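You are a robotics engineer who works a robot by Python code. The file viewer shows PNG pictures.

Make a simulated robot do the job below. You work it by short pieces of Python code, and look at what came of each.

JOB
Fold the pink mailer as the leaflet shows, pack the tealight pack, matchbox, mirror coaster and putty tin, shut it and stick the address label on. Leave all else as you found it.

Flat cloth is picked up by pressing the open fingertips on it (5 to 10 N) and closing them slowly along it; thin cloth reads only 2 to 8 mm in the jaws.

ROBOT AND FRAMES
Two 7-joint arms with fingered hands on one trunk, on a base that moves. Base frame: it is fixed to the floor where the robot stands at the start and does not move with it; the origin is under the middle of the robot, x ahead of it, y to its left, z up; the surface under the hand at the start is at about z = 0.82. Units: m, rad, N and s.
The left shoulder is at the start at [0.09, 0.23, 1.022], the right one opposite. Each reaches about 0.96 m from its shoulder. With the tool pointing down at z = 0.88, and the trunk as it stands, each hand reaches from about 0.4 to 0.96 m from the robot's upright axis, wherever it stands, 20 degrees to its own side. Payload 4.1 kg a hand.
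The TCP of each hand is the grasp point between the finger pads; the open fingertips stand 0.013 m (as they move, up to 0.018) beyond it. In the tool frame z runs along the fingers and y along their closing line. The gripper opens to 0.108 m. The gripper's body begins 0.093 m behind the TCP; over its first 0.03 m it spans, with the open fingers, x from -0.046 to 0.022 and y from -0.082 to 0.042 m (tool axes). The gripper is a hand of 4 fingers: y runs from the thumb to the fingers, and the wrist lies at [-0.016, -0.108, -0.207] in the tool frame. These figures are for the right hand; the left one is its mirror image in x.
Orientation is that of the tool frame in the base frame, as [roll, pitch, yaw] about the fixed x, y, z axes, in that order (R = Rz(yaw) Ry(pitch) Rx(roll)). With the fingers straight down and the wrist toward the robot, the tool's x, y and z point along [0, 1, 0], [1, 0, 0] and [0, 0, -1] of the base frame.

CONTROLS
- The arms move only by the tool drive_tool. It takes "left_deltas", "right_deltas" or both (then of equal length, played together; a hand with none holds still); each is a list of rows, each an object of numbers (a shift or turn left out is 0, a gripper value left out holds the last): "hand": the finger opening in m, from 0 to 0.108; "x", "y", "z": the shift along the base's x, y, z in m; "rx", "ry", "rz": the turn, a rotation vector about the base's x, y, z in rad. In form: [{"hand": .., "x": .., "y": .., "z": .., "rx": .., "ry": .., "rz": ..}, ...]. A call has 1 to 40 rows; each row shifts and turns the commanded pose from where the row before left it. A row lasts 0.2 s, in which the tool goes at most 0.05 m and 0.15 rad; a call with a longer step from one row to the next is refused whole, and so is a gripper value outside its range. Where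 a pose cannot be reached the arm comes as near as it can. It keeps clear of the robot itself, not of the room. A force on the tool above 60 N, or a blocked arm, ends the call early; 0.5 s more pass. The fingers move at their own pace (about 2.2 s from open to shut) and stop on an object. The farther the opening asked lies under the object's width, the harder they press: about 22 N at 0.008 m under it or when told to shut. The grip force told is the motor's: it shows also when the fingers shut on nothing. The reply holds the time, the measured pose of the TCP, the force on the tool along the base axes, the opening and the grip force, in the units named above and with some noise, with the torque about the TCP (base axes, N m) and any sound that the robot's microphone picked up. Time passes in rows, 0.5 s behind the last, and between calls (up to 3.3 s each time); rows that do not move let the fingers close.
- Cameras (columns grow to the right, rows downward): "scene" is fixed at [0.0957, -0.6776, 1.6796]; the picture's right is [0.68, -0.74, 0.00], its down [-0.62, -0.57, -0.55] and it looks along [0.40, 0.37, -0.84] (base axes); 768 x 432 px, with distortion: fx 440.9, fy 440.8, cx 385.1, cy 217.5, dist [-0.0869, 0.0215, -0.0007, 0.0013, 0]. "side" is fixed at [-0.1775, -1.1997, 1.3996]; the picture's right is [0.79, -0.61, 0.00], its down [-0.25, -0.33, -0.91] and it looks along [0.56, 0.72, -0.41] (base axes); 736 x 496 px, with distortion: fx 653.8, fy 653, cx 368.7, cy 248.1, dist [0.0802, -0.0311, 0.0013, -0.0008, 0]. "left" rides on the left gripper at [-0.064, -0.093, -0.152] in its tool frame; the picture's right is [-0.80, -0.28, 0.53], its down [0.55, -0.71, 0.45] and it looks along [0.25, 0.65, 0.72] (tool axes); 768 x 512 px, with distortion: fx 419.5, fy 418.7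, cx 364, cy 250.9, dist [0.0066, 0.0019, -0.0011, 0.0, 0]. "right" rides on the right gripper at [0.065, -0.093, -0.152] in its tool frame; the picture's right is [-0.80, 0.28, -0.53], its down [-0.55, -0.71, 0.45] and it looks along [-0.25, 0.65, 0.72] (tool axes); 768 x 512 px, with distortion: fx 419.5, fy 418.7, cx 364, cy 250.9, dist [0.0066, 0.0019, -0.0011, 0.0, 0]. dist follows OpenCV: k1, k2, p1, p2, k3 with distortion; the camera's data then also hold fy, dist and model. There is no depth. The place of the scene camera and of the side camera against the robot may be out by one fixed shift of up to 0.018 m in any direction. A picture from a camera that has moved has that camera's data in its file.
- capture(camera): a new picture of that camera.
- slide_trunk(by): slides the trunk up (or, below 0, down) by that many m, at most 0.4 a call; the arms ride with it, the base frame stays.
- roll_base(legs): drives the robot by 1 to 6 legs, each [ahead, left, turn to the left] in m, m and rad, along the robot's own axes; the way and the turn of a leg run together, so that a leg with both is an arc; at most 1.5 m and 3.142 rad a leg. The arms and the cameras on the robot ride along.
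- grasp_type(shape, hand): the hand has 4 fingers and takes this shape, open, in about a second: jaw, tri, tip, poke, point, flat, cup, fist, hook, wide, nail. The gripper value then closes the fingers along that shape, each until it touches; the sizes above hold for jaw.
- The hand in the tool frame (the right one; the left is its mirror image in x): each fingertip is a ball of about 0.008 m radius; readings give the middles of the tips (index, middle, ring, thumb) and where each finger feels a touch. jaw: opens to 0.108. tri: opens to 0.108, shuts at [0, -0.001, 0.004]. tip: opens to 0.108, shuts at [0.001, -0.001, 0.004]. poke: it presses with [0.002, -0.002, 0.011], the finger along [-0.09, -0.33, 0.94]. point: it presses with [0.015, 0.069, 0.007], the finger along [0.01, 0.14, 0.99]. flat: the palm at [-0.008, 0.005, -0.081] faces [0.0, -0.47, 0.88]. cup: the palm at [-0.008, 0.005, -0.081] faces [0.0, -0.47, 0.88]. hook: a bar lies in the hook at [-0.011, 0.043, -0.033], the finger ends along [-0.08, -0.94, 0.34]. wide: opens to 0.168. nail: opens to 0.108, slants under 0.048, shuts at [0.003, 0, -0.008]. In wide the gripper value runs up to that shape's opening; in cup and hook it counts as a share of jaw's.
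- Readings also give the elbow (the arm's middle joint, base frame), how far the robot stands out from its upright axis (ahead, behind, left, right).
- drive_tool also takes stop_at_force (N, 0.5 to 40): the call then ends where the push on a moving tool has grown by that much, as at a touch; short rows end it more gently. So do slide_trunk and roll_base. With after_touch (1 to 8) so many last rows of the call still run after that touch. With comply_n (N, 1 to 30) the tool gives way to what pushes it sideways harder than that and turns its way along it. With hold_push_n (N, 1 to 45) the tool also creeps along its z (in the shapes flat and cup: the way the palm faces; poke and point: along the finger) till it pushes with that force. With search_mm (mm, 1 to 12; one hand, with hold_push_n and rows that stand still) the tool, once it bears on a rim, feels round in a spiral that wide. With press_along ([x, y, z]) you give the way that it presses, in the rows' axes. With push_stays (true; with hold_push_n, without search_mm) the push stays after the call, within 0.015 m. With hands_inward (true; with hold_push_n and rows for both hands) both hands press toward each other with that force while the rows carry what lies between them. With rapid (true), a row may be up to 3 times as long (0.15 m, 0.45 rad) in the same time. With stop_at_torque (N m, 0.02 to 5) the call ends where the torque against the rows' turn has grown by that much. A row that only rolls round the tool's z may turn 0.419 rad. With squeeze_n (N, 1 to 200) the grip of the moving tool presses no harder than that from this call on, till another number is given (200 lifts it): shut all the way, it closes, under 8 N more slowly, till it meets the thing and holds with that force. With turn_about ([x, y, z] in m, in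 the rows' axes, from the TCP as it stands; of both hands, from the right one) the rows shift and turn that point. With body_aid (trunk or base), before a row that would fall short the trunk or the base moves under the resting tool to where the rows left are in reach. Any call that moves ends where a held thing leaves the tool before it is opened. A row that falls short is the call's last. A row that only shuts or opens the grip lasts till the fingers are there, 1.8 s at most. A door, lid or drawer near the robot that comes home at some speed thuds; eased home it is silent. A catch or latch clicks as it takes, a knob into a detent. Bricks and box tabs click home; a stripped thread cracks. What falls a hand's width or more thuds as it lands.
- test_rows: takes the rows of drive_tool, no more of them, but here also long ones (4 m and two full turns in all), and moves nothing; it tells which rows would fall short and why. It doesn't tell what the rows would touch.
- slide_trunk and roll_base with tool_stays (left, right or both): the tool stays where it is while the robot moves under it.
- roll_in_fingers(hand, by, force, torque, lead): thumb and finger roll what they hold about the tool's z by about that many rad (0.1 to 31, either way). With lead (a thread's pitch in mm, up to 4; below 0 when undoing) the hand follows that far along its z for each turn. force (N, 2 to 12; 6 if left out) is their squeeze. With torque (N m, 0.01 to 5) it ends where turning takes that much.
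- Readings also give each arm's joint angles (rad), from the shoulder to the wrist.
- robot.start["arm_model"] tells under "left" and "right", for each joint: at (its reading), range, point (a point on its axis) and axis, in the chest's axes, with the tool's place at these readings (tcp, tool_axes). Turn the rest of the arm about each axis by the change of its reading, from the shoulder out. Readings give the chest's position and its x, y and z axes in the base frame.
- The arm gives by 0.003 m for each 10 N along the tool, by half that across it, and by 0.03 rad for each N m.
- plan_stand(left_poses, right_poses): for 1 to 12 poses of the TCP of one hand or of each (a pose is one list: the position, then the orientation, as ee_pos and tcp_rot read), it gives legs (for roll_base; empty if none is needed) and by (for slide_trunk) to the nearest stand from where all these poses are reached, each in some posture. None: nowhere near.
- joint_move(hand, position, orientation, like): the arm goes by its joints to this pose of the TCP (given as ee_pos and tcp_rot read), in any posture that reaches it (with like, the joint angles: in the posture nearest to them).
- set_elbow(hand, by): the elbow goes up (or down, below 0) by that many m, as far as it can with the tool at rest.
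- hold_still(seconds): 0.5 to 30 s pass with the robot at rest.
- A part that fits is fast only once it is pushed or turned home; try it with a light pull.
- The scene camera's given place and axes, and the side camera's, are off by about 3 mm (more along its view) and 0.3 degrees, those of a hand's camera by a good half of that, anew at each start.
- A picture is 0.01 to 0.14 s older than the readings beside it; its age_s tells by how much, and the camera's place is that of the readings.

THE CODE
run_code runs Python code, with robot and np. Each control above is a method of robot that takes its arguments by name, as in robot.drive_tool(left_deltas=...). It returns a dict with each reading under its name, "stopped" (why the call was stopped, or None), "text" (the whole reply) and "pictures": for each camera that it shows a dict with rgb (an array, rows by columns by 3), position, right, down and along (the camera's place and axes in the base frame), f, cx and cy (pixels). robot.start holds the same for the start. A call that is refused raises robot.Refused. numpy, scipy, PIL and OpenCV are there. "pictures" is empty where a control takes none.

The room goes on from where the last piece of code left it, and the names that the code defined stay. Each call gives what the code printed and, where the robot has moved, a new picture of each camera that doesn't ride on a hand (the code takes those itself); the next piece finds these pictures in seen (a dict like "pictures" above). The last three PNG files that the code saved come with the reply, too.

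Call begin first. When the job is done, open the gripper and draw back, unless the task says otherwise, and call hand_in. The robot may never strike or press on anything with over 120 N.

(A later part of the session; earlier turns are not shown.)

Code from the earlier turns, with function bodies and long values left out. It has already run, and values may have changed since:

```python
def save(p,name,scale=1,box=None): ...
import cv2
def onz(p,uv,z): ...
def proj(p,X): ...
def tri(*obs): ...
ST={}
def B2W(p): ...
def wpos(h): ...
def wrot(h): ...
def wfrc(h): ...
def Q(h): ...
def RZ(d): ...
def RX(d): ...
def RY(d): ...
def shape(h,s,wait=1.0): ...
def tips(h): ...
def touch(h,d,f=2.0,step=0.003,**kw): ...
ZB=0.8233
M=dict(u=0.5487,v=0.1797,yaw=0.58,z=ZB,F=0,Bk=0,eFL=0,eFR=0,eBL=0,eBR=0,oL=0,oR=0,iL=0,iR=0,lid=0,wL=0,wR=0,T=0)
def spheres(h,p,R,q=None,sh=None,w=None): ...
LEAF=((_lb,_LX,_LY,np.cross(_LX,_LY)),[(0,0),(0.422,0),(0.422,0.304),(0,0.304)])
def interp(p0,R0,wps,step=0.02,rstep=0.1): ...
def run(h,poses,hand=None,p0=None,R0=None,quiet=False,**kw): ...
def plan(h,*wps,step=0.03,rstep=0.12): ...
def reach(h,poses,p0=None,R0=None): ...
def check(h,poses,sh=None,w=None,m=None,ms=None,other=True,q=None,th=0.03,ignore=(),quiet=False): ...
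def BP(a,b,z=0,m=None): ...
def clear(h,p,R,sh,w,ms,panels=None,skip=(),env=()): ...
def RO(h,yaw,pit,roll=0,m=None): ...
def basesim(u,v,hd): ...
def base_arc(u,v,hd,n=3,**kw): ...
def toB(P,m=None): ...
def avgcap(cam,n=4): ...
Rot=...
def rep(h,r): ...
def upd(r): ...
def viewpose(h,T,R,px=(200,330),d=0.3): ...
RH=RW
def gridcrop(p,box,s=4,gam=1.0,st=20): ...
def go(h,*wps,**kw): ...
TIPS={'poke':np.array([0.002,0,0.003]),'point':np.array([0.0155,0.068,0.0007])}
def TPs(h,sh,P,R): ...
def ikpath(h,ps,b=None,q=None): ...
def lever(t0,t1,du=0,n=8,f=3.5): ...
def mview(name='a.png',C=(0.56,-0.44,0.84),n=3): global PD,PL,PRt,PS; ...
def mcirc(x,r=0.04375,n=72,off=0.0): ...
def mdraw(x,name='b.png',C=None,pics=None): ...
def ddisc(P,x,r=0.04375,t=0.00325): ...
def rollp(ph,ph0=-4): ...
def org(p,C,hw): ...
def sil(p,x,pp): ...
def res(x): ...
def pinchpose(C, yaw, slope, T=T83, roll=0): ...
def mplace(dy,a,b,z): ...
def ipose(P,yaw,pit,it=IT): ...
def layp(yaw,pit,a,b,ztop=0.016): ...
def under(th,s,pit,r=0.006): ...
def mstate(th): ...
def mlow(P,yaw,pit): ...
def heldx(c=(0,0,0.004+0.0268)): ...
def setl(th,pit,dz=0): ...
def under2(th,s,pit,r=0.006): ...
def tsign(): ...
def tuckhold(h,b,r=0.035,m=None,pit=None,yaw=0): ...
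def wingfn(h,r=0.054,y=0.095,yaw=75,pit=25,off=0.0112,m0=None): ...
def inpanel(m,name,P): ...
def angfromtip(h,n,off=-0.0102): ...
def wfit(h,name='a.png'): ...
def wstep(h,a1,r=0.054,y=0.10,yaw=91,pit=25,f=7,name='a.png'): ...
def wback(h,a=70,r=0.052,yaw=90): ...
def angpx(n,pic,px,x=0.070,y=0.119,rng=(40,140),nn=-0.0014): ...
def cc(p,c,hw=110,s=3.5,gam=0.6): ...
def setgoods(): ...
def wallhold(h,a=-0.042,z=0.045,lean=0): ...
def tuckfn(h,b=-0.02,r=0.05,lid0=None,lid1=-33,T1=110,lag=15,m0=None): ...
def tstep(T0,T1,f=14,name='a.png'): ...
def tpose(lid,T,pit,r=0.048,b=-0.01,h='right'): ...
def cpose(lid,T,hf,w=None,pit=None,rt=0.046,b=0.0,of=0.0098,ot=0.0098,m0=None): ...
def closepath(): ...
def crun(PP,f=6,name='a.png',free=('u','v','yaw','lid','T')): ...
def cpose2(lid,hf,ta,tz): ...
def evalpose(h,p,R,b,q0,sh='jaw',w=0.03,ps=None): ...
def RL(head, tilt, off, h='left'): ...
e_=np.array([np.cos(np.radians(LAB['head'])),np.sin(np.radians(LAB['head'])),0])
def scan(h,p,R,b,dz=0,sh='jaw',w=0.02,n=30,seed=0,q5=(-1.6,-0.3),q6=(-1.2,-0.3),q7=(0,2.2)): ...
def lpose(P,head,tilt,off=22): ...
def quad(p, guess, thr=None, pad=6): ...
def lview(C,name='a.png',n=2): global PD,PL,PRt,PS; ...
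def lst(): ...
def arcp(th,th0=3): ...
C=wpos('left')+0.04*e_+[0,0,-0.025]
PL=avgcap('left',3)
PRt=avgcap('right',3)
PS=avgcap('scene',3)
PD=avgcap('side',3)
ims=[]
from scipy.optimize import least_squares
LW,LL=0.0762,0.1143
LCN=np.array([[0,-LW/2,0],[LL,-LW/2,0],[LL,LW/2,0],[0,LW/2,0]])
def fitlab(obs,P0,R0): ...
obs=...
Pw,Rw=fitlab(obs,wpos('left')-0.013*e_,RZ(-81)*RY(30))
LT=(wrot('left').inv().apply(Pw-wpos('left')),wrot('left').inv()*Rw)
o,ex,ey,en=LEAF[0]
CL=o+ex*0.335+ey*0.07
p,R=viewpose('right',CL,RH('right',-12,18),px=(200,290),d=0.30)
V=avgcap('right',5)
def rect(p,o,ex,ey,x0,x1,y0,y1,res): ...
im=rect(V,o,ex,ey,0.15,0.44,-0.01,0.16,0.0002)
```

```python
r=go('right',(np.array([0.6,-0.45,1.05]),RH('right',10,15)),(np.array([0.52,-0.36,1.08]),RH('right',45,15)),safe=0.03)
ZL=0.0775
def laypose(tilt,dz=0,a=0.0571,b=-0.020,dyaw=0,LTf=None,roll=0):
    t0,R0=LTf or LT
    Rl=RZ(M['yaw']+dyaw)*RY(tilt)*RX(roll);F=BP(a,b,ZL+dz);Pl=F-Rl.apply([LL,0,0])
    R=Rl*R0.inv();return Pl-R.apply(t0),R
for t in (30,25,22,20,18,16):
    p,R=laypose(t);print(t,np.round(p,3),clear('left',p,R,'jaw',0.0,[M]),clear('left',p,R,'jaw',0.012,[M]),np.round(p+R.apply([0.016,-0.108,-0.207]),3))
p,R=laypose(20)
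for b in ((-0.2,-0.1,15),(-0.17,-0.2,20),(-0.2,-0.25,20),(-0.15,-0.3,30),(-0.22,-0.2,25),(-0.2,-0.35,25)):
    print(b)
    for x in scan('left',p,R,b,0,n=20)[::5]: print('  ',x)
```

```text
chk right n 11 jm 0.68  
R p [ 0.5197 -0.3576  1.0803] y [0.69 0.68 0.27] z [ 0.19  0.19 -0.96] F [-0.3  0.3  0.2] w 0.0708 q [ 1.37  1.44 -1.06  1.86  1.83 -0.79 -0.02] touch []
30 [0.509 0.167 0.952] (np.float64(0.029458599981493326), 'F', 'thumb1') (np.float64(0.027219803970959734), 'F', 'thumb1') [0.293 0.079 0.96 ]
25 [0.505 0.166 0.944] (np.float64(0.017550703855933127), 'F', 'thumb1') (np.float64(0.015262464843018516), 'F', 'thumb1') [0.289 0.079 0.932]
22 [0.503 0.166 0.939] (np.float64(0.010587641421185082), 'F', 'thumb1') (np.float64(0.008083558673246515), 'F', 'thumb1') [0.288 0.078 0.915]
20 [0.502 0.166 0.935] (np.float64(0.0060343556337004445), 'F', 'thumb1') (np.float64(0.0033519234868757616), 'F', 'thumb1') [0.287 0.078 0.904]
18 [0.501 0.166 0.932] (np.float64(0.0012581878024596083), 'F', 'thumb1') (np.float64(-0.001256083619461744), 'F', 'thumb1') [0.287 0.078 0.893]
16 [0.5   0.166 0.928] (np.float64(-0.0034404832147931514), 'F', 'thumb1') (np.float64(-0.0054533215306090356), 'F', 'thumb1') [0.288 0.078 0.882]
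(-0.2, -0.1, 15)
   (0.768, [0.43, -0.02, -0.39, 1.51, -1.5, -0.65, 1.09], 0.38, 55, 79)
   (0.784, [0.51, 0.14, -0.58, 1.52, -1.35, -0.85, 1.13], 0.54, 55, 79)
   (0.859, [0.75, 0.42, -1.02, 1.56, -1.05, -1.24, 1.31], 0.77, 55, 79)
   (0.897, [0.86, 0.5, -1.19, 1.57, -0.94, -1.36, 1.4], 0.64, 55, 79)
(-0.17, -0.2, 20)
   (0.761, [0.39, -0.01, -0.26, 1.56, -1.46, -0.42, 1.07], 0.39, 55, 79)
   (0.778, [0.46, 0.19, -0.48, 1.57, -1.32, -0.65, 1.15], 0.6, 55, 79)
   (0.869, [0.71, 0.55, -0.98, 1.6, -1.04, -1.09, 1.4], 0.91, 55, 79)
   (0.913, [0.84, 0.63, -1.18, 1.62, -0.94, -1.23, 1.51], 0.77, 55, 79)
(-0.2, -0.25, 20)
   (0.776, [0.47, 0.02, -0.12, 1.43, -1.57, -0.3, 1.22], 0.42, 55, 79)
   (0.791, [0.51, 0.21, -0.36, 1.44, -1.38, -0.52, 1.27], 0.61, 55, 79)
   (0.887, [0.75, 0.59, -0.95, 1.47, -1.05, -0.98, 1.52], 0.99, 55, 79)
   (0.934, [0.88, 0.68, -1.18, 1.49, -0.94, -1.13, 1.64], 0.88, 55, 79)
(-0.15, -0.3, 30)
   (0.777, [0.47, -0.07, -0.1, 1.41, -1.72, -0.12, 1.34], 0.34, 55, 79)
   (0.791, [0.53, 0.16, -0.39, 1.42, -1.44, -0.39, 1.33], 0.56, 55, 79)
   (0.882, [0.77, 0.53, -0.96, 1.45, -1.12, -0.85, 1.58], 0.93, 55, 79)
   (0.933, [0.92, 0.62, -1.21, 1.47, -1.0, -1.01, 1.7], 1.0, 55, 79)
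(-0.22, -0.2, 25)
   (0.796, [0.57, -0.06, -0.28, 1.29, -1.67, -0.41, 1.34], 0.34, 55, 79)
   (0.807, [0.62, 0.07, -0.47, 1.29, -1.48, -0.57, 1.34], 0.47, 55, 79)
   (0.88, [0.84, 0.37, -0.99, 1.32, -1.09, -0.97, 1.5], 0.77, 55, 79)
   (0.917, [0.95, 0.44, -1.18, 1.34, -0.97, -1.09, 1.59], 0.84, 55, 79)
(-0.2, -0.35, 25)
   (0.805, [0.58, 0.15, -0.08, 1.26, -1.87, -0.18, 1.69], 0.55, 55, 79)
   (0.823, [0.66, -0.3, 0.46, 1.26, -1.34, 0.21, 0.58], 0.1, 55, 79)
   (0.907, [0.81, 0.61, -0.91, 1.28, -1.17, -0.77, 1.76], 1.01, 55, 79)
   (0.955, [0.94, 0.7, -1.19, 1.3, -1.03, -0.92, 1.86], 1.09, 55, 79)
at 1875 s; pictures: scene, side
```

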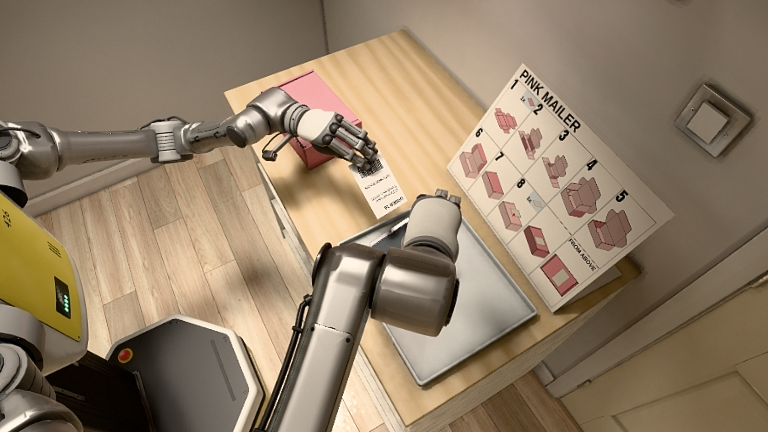

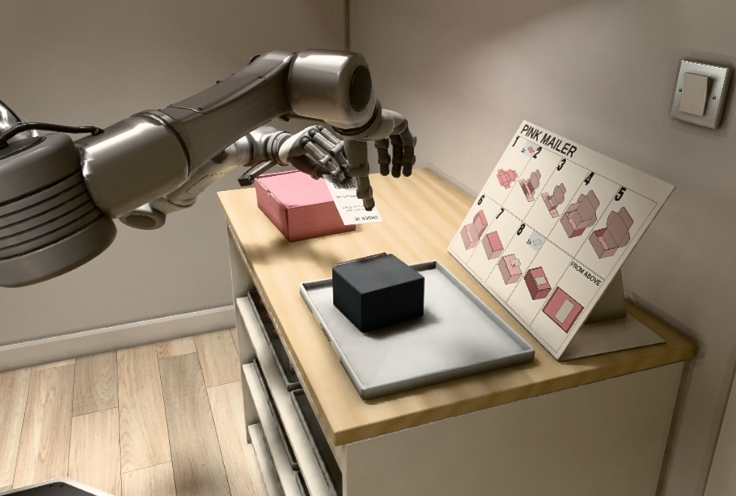

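```python
BN=(-0.2,-0.12,15);basesim(*BN)
r=base_arc(*BN,n=1);lst()
p,R=laypose(24,dz=0.07)
ps=plan('left',(p,R),step=0.015,rstep=0.05);q,b=check('left',ps,w=0,th=0.08);print(np.round(q,2),reach('left',ps))
print(min((pp+RR.apply(LT[0]+LT[1].apply(LCN)))[:,2].min() for pp,RR in ps))
```

```text
left {'table': (0.088, 'elbow', 0.0), 'disp': (0.137, 'thumbTIP', 0.0), 'rimL': (0.163, 'thumbTIP', 0.0), 'rimN': (0.185, 'thumb1', 0.0), 'floor': (0.18, 'thumbTIP', 0.0), 'bar': (0.132, 'thumbTIP', 0.0), 'box': (0.085, 'fore', 0.0)}
right {'disp': (0.157, 'thumbTIP', 1.0), 'bar': (0.157, 'thumbTIP', 1.0)}
base [-0.1984 -0.1184  0.    ] 14.837915244832804 None
[[0.4988, -0.0087, 1.0208], [0.5094, 0.0069, 1.0257], [0.5177, 0.0224, 1.0305], [0.5009, 0.0056, 1.0129]] [-0.1923, -0.2061, -0.2201, -0.2061] [[-0.0098, 0.0003, 0.0047], [0.009, -0.0036, 0.0033], [0.0239, -0.0056, 0.002], [-0.0002, -0.0018, 0.0038]] [-0.  -0.5 -0.2] 0.0 7.0
  chk left n 25 jm 0.00  
[ 0.5  -0.4  -0.04  1.66 -1.11 -0.43  0.25] True
0.9663478190441123
at 1877 s; pictures: scene, side
```

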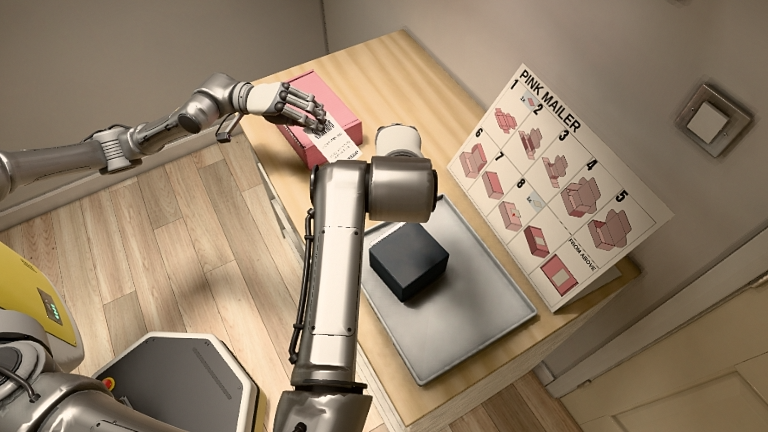

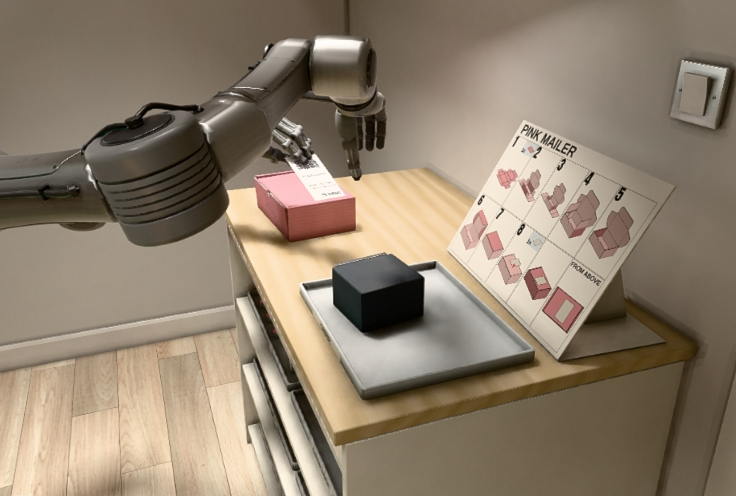

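```python
r=run('left',ps[:14]);lst();print(B2W(ST['left_elbow']))
```

```text
L p [0.5019 0.0961 1.0161] y [ 0.41 -0.36  0.84] z [ 0.91  0.09 -0.41] F [-0.1 -0.  -0.1] w 0.0 q [ 0.52  0.06 -0.38  1.92 -0.17 -0.63  0.  ] touch [0, 1, 2, 3]
[[0.5083, 0.0857, 1.016], [0.5063, 0.1043, 1.0215], [0.5046, 0.1208, 1.0276], [0.5015, 0.0983, 1.008]] [-0.2841, -0.3028, -0.3193, -0.2976] [[-0.0086, -0.0005, 0.004], [0.0088, -0.0023, 0.0024], [0.0255, -0.0041, 0.0026], [0.0004, -0.0016, 0.004]] [-0.1 -0.  -0.1] 0.0 7.4
[0.0241 0.1748 0.7838]
at 1881 s; pictures: scene, side
```

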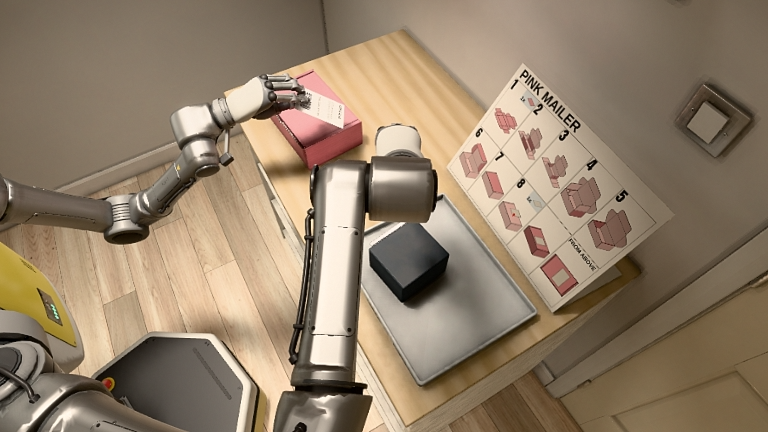

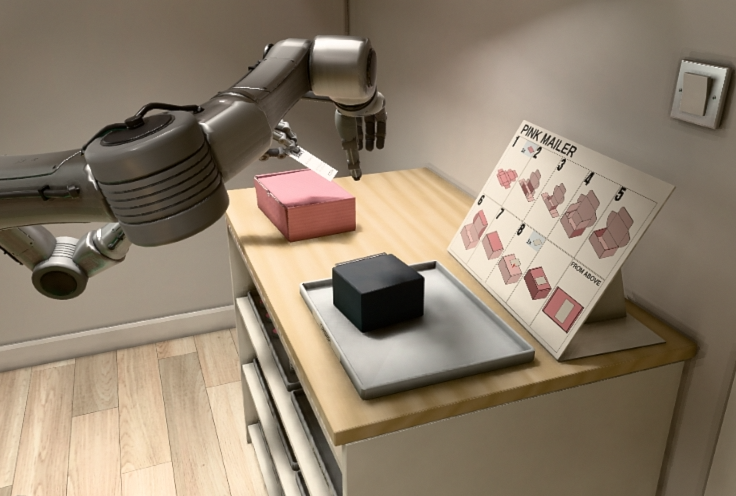

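```python
r=upd(robot.set_elbow(hand='left',by=0.06));print(Q('left'),r['stopped'])
r=go('left',ps[-1],step=0.012,rstep=0.04);lst();print(B2W(ST['left_elbow']),ST['left_fingertips'])
PL=avgcap('left',3)
def labw(h='left',LTf=None):
    t0,R0=LTf or LT;return wpos(h)+wrot(h).apply(t0),wrot(h)*R0
def drawlab(p,P,R,box,s,col=(0,120,255)):
    im=gridcrop(p,box,s,0.8);X=P+R.apply(LCN);uv=(proj(p,X)-np.array(box[:2])+0.5)*s
    cv2.polylines(im,[np.round(uv).astype(np.int32)],True,col,1,cv2.LINE_AA);return im
save(drawlab(PL,*labw(),(280,200,640,460),4),'a.png')
```

```text
[ 0.672  0.452 -0.707  1.866 -0.513 -0.661  0.789] None
  chk left n 14 jm 0.64  
L p [0.5016 0.1669 1.0109] y [ 0.49 -0.12  0.86] z [ 0.76  0.55 -0.35] F [-0.   1.1 -0.5] w 0.0 q [ 0.64  0.24 -0.62  1.71 -0.96 -1.01  0.83] touch [0, 1, 2, 3]
[[0.5124, 0.1612, 1.0113], [0.5008, 0.176, 1.0164], [0.4906, 0.1892, 1.0223], [0.5004, 0.1689, 1.0024]] [-0.3581, -0.3745, -0.3891, -0.3676] [[-0.0083, 0.0004, 0.0038], [0.0091, -0.0023, 0.0025], [0.0253, -0.0043, 0.0026], [0.0001, -0.0012, 0.0035]] [-0.   1.1 -0.5] 0.0 7.2
[0.0491 0.2393 0.821 ] [[-0.0092, 0.0063, 0.0049], [0.0099, 0.0033, 0.0025], [0.0273, 0.0018, 0.0], [-0.0008, -0.0082, 0.0032]]
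at 1885 s; pictures: scene, side, a.png
```

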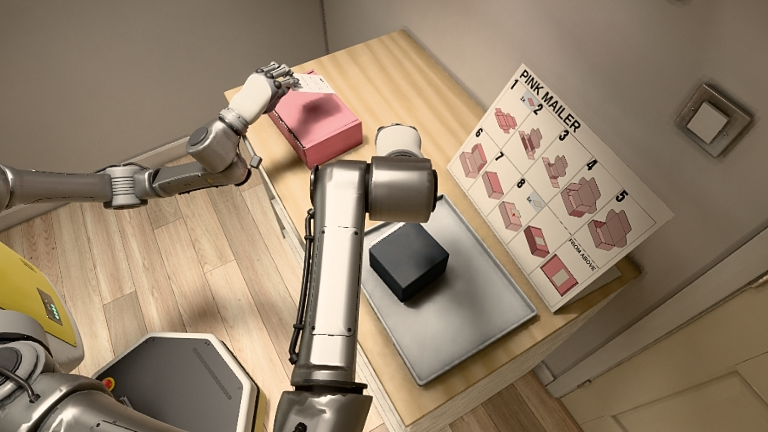

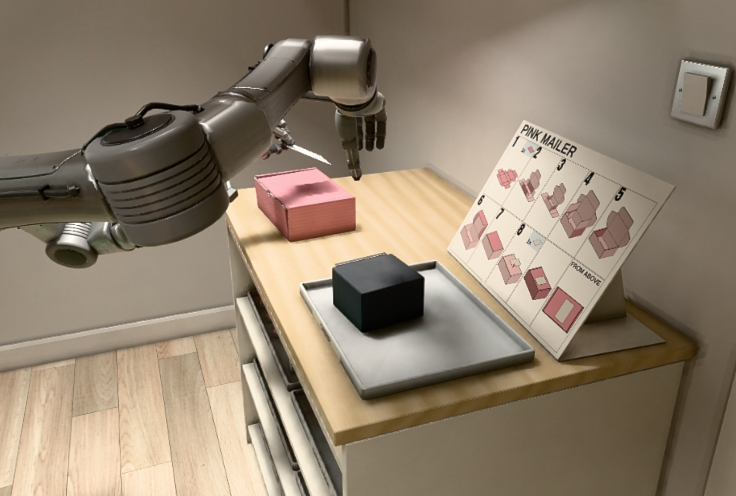

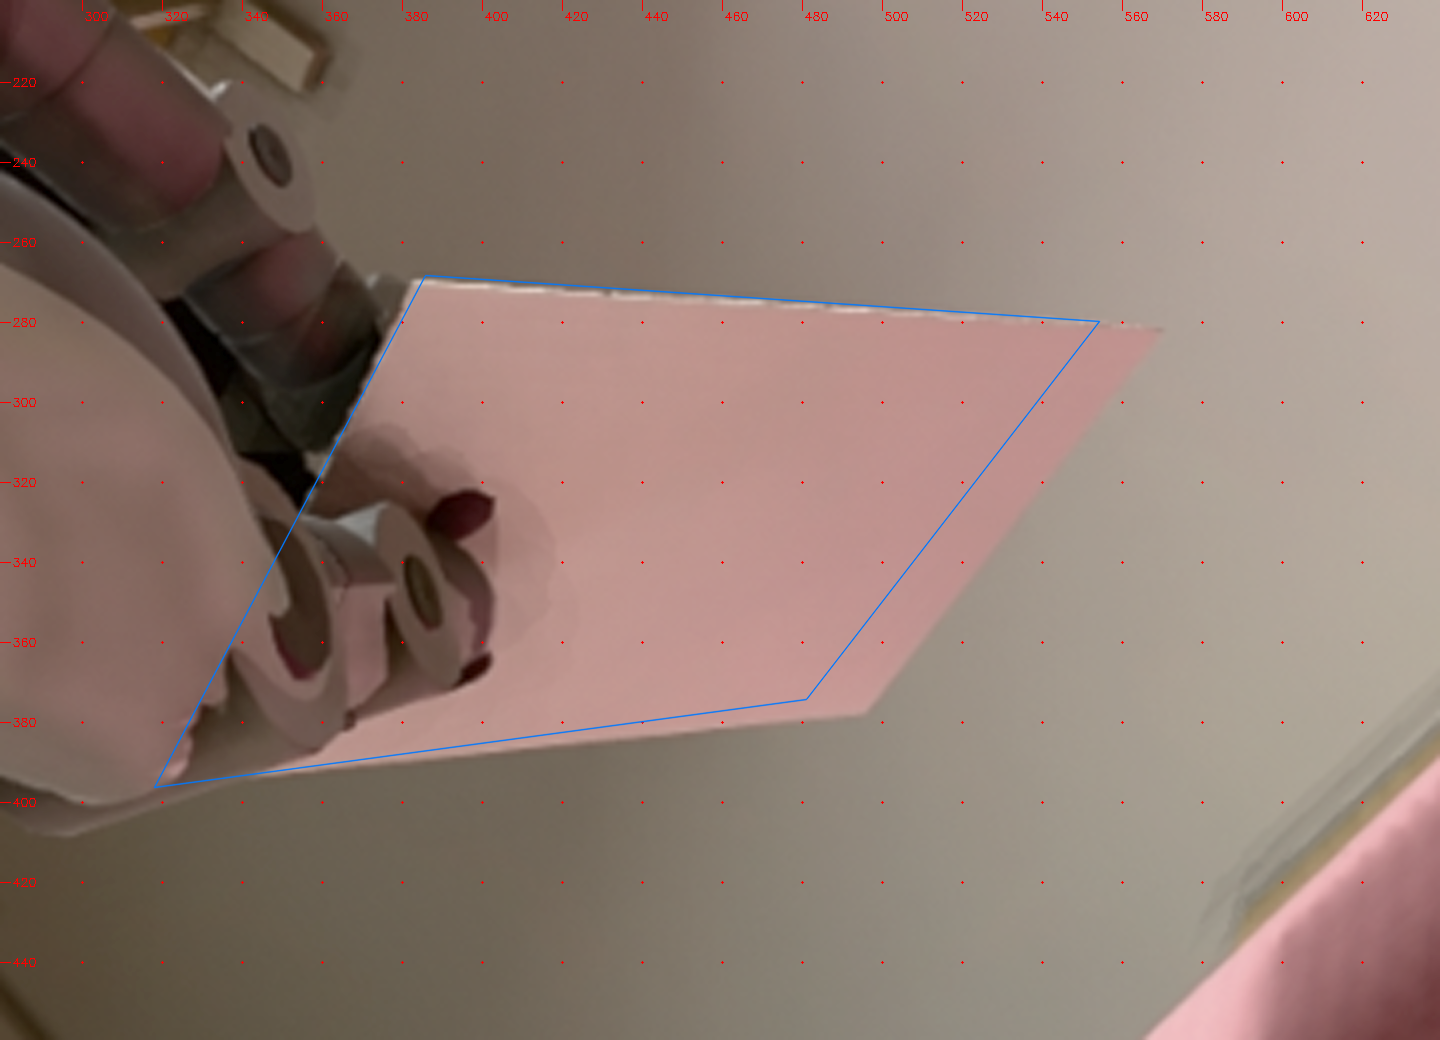

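```python
r=shape('right','point')
print(TIPS,np.round(ST['right_fingertips'],3))
pl,Rl=laypose(22)
ql,_,_=ikpath('left',interp(wpos('left'),wrot('left'),[(pl,Rl)],0.02,0.05))
oth=spheres('left',pl,Rl,ql,'jaw',0.0)
for yaw,pit in ((85,10),(85,25),(70,15),(70,30),(100,20)):
    p,R=TPs('right','point',BP(0.048,-0.02,ZL+0.009),RO('right',yaw,pit))
    ps=plan('right',(p+[0,-0.08,0.08],R),(p,R))
    print(yaw,pit);q,b=check('right',ps,sh='point',other=oth,th=0.03);print(np.round(q,2),reach('right',ps),clear('right',p,R,'point',0.07,[M],skip=('idx',)))
```

```text
{'poke': array([0.002, 0.   , 0.003]), 'point': array([0.0155, 0.068 , 0.0007])} [[ 0.013  0.062  0.002]
 [-0.011 -0.008 -0.059]
 [-0.026 -0.011 -0.068]
 [ 0.01   0.034 -0.028]]
85 10
  chk right n 14 jm 0.27  lid:-1(idxTIP@13) sR:20(thumb1@13) iR:21(thumb1@13) Bk:22(idxTIP@13) wR:22(thumb1@13) oR:25(thumb1@13) eBR:28(thumb1@13)
  REACH: right hand would fall short: row 14 (row 14: the arm is stretched; short by 0.007 m and 0.0 rad; the last pose is in reach with the trunk moved by -0.05 m; with body_aid the robot looks for a place from which the rows are in reach)
[ 1.51  0.18 -0.6   0.31  1.59 -1.23 -1.07] False (np.float64(0.013208225304842001), 'lid', 'thumb2')
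85 25
  chk right n 14 jm 0.49  lid:-4(thumb2@13) sR:-2(thumb1@13) iR:0(thumb1@13) wR:1(thumb1@13) oR:2(thumb1@13) eBR:5(thumb1@13) Bk:8(mid2@13)
[ 1.38  0.32 -0.82  0.52  2.05 -1.05 -1.17] True (np.float64(-0.00439726383331083), 'lid', 'thumb2')
70 15
  chk right n 14 jm 0.70  lid:-1(idxTIP@13) sR:14(thumb1@13) iR:16(thumb1@13) wR:17(thumb1@13) oR:19(thumb1@13) Bk:22(idxTIP@13) eBR:24(thumb1@13) other:57(idx1@13)
[ 1.38  0.55 -1.18  1.15  1.71 -0.69 -0.33] True (np.float64(0.007684402599722933), 'lid', 'thumb2')
70 30
  chk right n 14 jm 0.69  lid:-10(thumb2@13) sR:-10(thumb1@13) iR:-7(thumb1@13) oR:-6(thumb1@13) wR:-5(thumb1@13) eBR:3(thumb1@13) Bk:11(ring1@13) eFR:19(thumb1@13) other:57(idx1@13)
[ 1.22  0.57 -1.07  1.22  1.78 -0.47 -0.52] True (np.float64(-0.01), 'lid', 'thumb2')
100 20
  chk right n 14 jm 0.36 IKFAIL[9, 10, 11, 12, 13] lid:-1(idxTIP@13) sR:6(thumb1@13) iR:8(thumb1@13) wR:9(thumb1@13) Bk:9(thumb2@13) oR:10(thumb1@13) eBR:13(thumb1@13)
  REACH: right hand would fall short: row 10, 11, 12, 13, 14 (row 10: the arm is stretched; short by 0.029 m and 0.087 rad; no clear posture reaches the last pose from here; it does with the base 0.2 m ahead and 0.0 to the left; with body_aid the robot looks for a place from which the rows are in reach)
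[ 1.39  0.21 -0.37  0.43  1.58 -1.4  -1.28] False (np.float64(0.001240782205549679), 'lid', 'thumb2')
at 1888 s; pictures: scene, side
```

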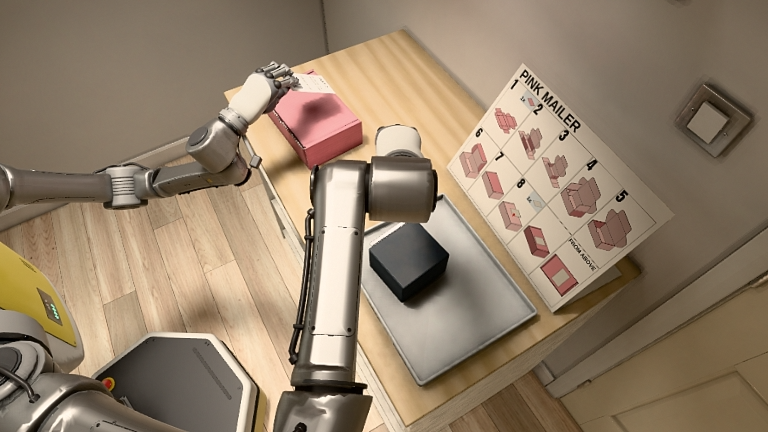

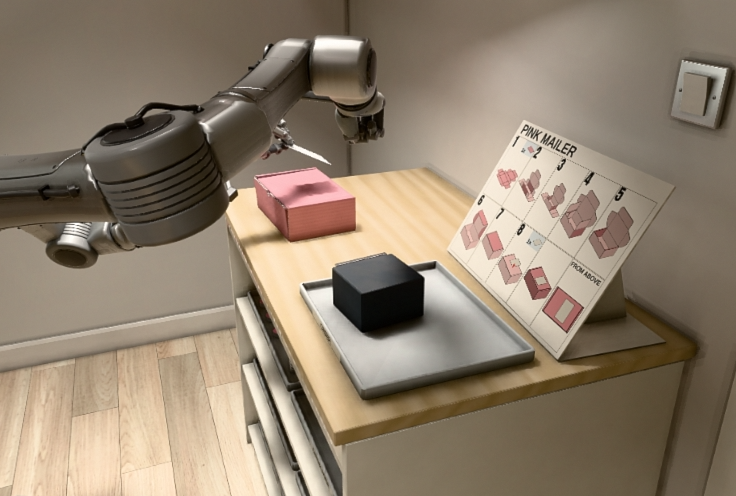

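```python
IP=np.array(ST['right_fingertips'][0])
RP=RO('right',66,8)
def rpose(a,b,z,R=None):
    R=R or RP;return BP(a,b,z)-R.apply(IP),R
r=go('right',rpose(0.06,-0.13,ZL+0.13),rpose(0.06,-0.095,ZL+0.06),step=0.02)
IP=np.array(ST['right_fingertips'][0]);print(IP)
PL=avgcap('left',3);PRt=avgcap('right',3);PS=avgcap('scene',3);PD=avgcap('side',3)
save(drawlab(PRt,*labw(),(0,0,768,512),2),'a.png')
```

```text
chk right n 16 jm 0.70  
R p [0.6021 0.0397 0.9534] y [0.32 0.94 0.14] z [ 0.05  0.13 -0.99] F [-0.2 -0.1  0.3] w 0.0002 q [ 1.47  0.7  -1.19  1.26  1.69 -0.86 -0.18] touch []
[0.0131 0.0625 0.0025]
at 1892 s; pictures: scene, side, a.png
```

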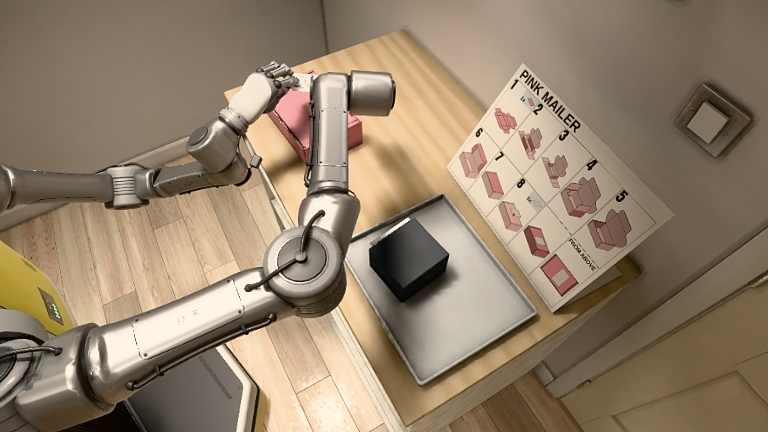

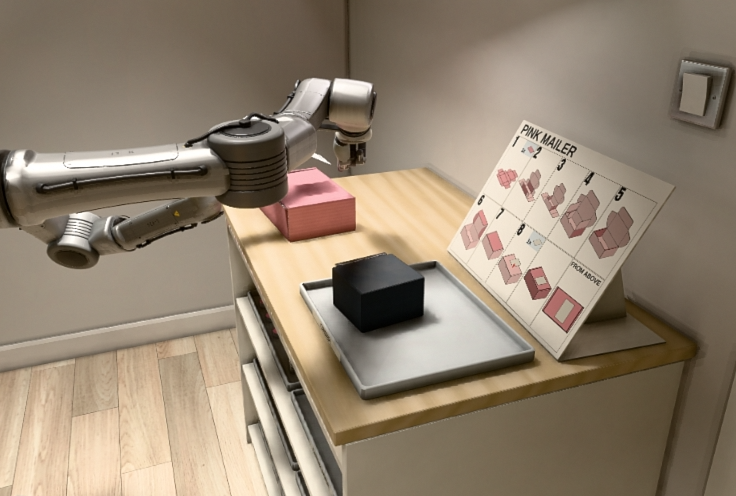

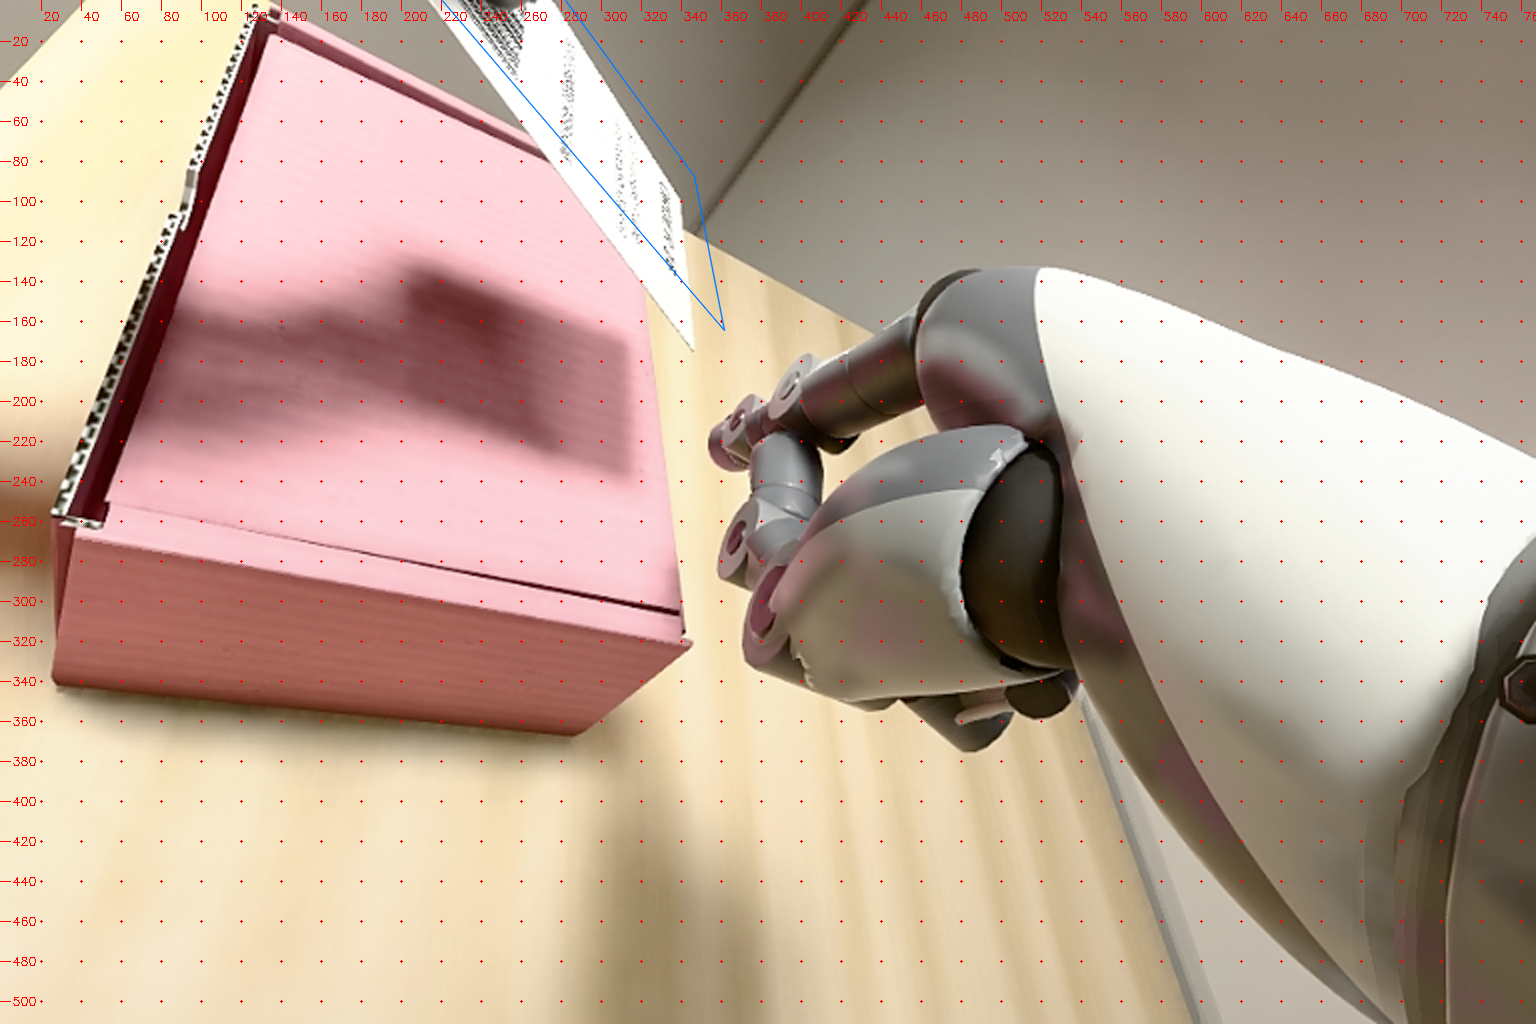

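```python
VA=PRt;LA=PL
r=go('right',rpose(0.052,-0.092,ZL+0.022),step=0.008)
r=touch('right',[0,0,-0.02],2.0,0.001);rep('right',r);print(toB(tips('right')[0]),ST['right_touch'])
r=touch('right',[0,0,0.004],20,0.002);print(toB(tips('right')[0]),wfrc('right'))
VB=avgcap('right',3)
save(np.vstack([gridcrop(VA,(0,0,400,380),2.6,0.8)[:,:1040],])[:988],'a.png');save(gridcrop(VB,(0,0,400,380),2.6,0.8),'b.png')
```

```text
chk right n 5 jm 1.09  lid:14(idxTIP@4) iR:24(idxTIP@4) sR:24(idxTIP@4) wR:24(idxTIP@4) Bk:27(idxTIP@4)
R p [0.5941 0.0378 0.9182] y [0.32 0.94 0.14] z [ 0.04  0.14 -0.99] F [-1.   0.2  0.6] w 0.0002 q [ 1.43  0.7  -1.24  1.29  1.68 -0.79 -0.17] touch []
w 0.0 gf 0.1 [[0.0524, -0.0885, 0.0853], [0.0432, -0.1746, 0.1353], [0.042, -0.1249, 0.1091]] F [-0.7  0.2  0.4] other [ 0.2 -0.   0.3] stopped in row 20 (right hand): the force on the tool change []
[ 0.0524 -0.0885  0.0853] None
[ 0.0519 -0.0883  0.0889] [ 0.3393 -0.7314 -1.1   ]
at 1899 s; pictures: scene, side, a.png, b.png
```

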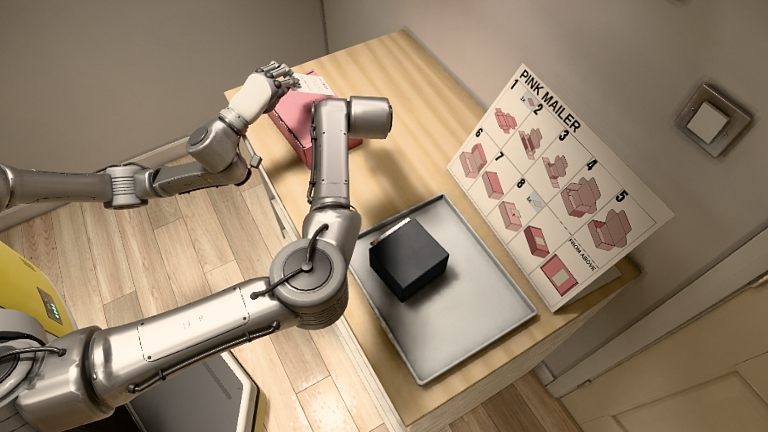

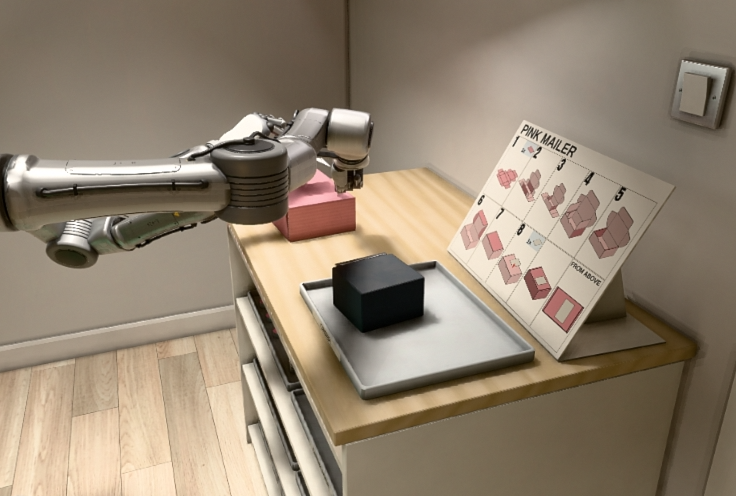

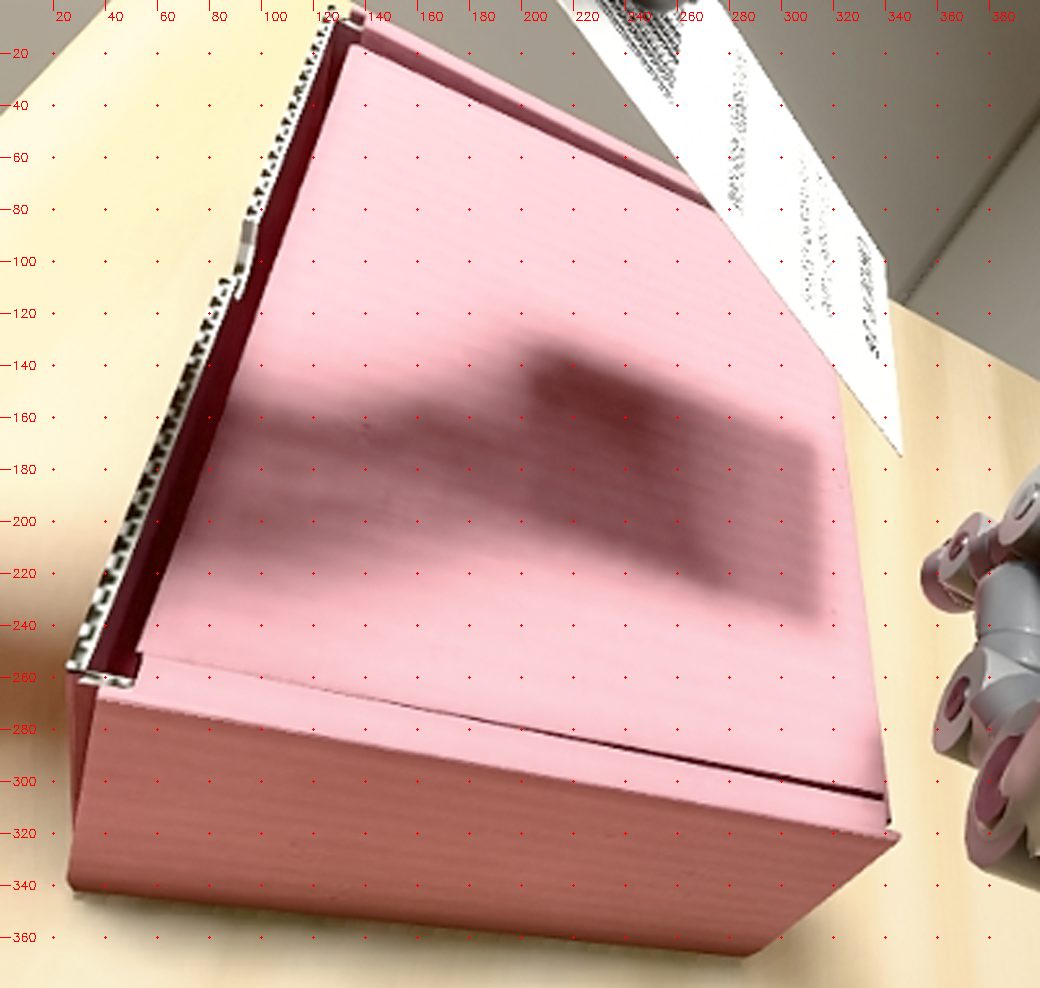

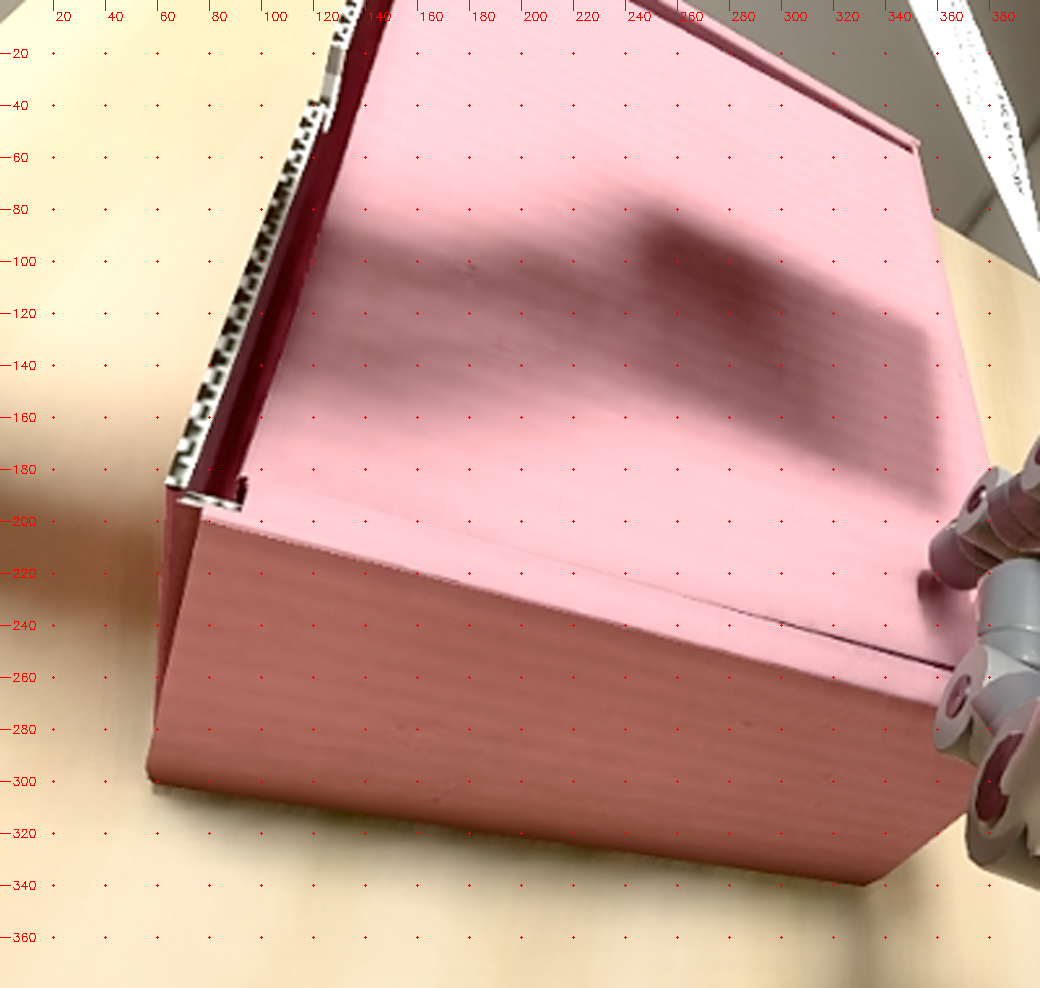

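```python
for nm,a,b in (('lidFR',(52,250.5),(93,183)),('sideTopF',(37.5,268),(76.5,198.5)),('botF',(26.5,340.5),(56.5,299)),('botB',(287,367),(332,340)),('frontTop',(25,256.5),(62.5,185.5)),('mark',(140,163.5),(180.5,102))):
    X,e=tri((VA,a),(VB,b));print(nm,np.round(toB(X),4),e)
for nm,V_,uv,z in (('lidFL',VA,(134,16.5),0.075),('lidFR',VA,(52,250.5),0.075),('lidBR',VA,(339,304),0.0795),('lidBL',VB,(351,59),0.0795),('back1',VA,(322,150),0.0795),('back2',VB,(378,170),0.0795),('sideBRtop',VA,(346,321),0.081),('sideBLtop',VB,(353,54),0.081)):
    print(nm,np.round(toB(onz(V_,uv,ZB+z)),4))
```

```text
lidFR [-0.0717 -0.1129  0.0787] [0.0002, 0.0002]
sideTopF [-0.0744 -0.1241  0.0811] [0.0005, 0.0005]
botF [-0.0737 -0.1234  0.0062] [0.0004, 0.0004]
botB [ 0.0815 -0.1184 -0.0041] [0.0007, 0.0007]
frontTop [-0.0796 -0.1194  0.0804] [0.0004, 0.0004]
mark [-0.0476 -0.0444  0.078 ] [0.0005, 0.0005]
lidFL [-0.0725  0.101   0.075 ]
lidFR [-0.0717 -0.1105  0.075 ]
lidBR [ 0.0761 -0.1104  0.0795]
lidBL [0.0742 0.1031 0.0795]
back1 [0.0771 0.0344 0.0795]
back2 [ 0.0761 -0.033   0.0795]
sideBRtop [ 0.0787 -0.1225  0.081 ]
sideBLtop [0.0764 0.1108 0.081 ]
at 1899 s; pictures: none, as the robot has not moved
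```

```python
c=BP(0.0005,-0.004,0);M.update(u=float(c[0]),v=float(c[1]),yaw=5.5,F=86.3);ZL=0.0785
RP=RO('right',66,8)
r=go('right',rpose(0.056,-0.095,ZL+0.03),rpose(0.07,-0.10,ZL+0.075),step=0.015,free=-0.001)
def edgefit(pics,P0,R0,rng=(10,5,2.5),wts=None,spans=None,quiet=False):
    P,R=P0,R0;gs=[cv2.GaussianBlur(p['rgb'].astype(np.float32),(0,0),0.8) for p in pics]
    for sr in rng:
        obs=[]
        for k,(p,g) in enumerate(zip(pics,gs)):
            for i in range(4):
                ts=(spans or {}).get((k,i),np.linspace(0.04,0.96,22))
                for t in ts:
                    X=LCN[i]+t*(LCN[(i+1)%4]-LCN[i]);X2=LCN[i]+(t+0.01)*(LCN[(i+1)%4]-LCN[i])
                    uv=proj(p,P+R.apply(np.array([X,X2])));d=uv[1]-uv[0];d/=np.linalg.norm(d);nn=np.array([d[1],-d[0]])
                    if not(5<uv[0][0]<763 and 5<uv[0][1]<507):continue
                    s=np.arange(-sr,sr+.01,0.25);xy=uv[0]+s[:,None]*nn
                    v=cv2.remap(g,xy[:,0].astype(np.float32)[None],xy[:,1].astype(np.float32)[None],cv2.INTER_LINEAR)[0]
                    gr=np.linalg.norm(np.gradient(v,axis=0),axis=1);j=gr.argmax()
                    if gr[j]>0.8 and 0<j<len(s)-1: obs.append((k,X,xy[j],nn))
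        K=np.array([o[0] for o in obs]);XX=np.array([o[1] for o in obs]);UV=np.array([o[2] for o in obs]);NN=np.array([o[3] for o in obs])
        def f(x):
            Y=P+x[:3]+(Rot.from_rotvec(x[3:])*R).apply(XX);out=np.zeros(len(K))
            for k,p in enumerate(pics):
                m=K==k
                if m.any(): out[m]=((proj(p,Y[m])-UV[m])*NN[m]).sum(1)*(wts[k] if wts else 1)
            return out
        s=least_squares(f,np.zeros(6),loss='soft_l1',f_scale=0.7,x_scale=[0.001]*3+[0.01]*3);P=P+s.x[:3];R=Rot.from_rotvec(s.x[3:])*R
    if not quiet: print('edgefit n',[int((K==k).sum()) for k in range(len(pics))],'med',[round(float(np.median(np.abs(s.fun[K==k]))),2) for k in range(len(pics))])
    return P,R
SP={(0,3):np.linspace(0.6,0.96,8),(0,2):np.linspace(0.04,0.75,18),(1,3):np.r_[np.linspace(0.75,0.97,5)]}
def labmeas(guess=None,rng=(10,5,2.5),name='a.png'):
    global PL,PRt,LT
    PL=avgcap('left',3);PRt=avgcap('right',3)
    P,R=edgefit([PL,PRt],*(guess or labw()),rng=rng,spans=SP)
    LT=(wrot('left').inv().apply(P-wpos('left')),wrot('left').inv()*R)
    e=(RZ(M['yaw']).inv()*R).as_euler('ZYX',degrees=True)
    print('label yaw/tilt/roll',np.round(e,2),'corners',np.round([toB(x) for x in P+R.apply(LCN)],4).tolist());print('thumb in label',np.round(R.inv().apply(tips('left')[3]-P),4))
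    save(np.hstack([drawlab(PL,P,R,(280,200,640,500),2.5),drawlab(PRt,P,R,(100,0,460,300),2.5)]),name)
    return P,R
P,R=labw();Pn,Rn=labmeas((P,R*RY(5)),rng=(14,6,2.5))
```

```text
chk right n 6 jm 1.08  lid:12(idxTIP@0) iR:22(idxTIP@0) wR:22(idxTIP@0) sR:22(idxTIP@0) Bk:24(idxTIP@0) oR:29(idxTIP@0)
R p [0.6139 0.0314 0.9711] y [0.32 0.94 0.13] z [ 0.04  0.13 -0.99] F [-1.  -0.3 -0.5] w 0.0 q [ 1.49  0.68 -1.16  1.17  1.74 -0.92 -0.25] touch []
edgefit n [70, 56] med [0.53, 0.55]
label yaw/tilt/roll [-4.73 30.1   0.49] corners [[-0.0504, -0.0509, 0.193], [0.0481, -0.059, 0.1356], [0.0547, 0.0169, 0.1362], [-0.0438, 0.025, 0.1935]]
thumb in label [ 0.013   0.0009 -0.0096]
at 1901 s; pictures: scene, side, a.png
```

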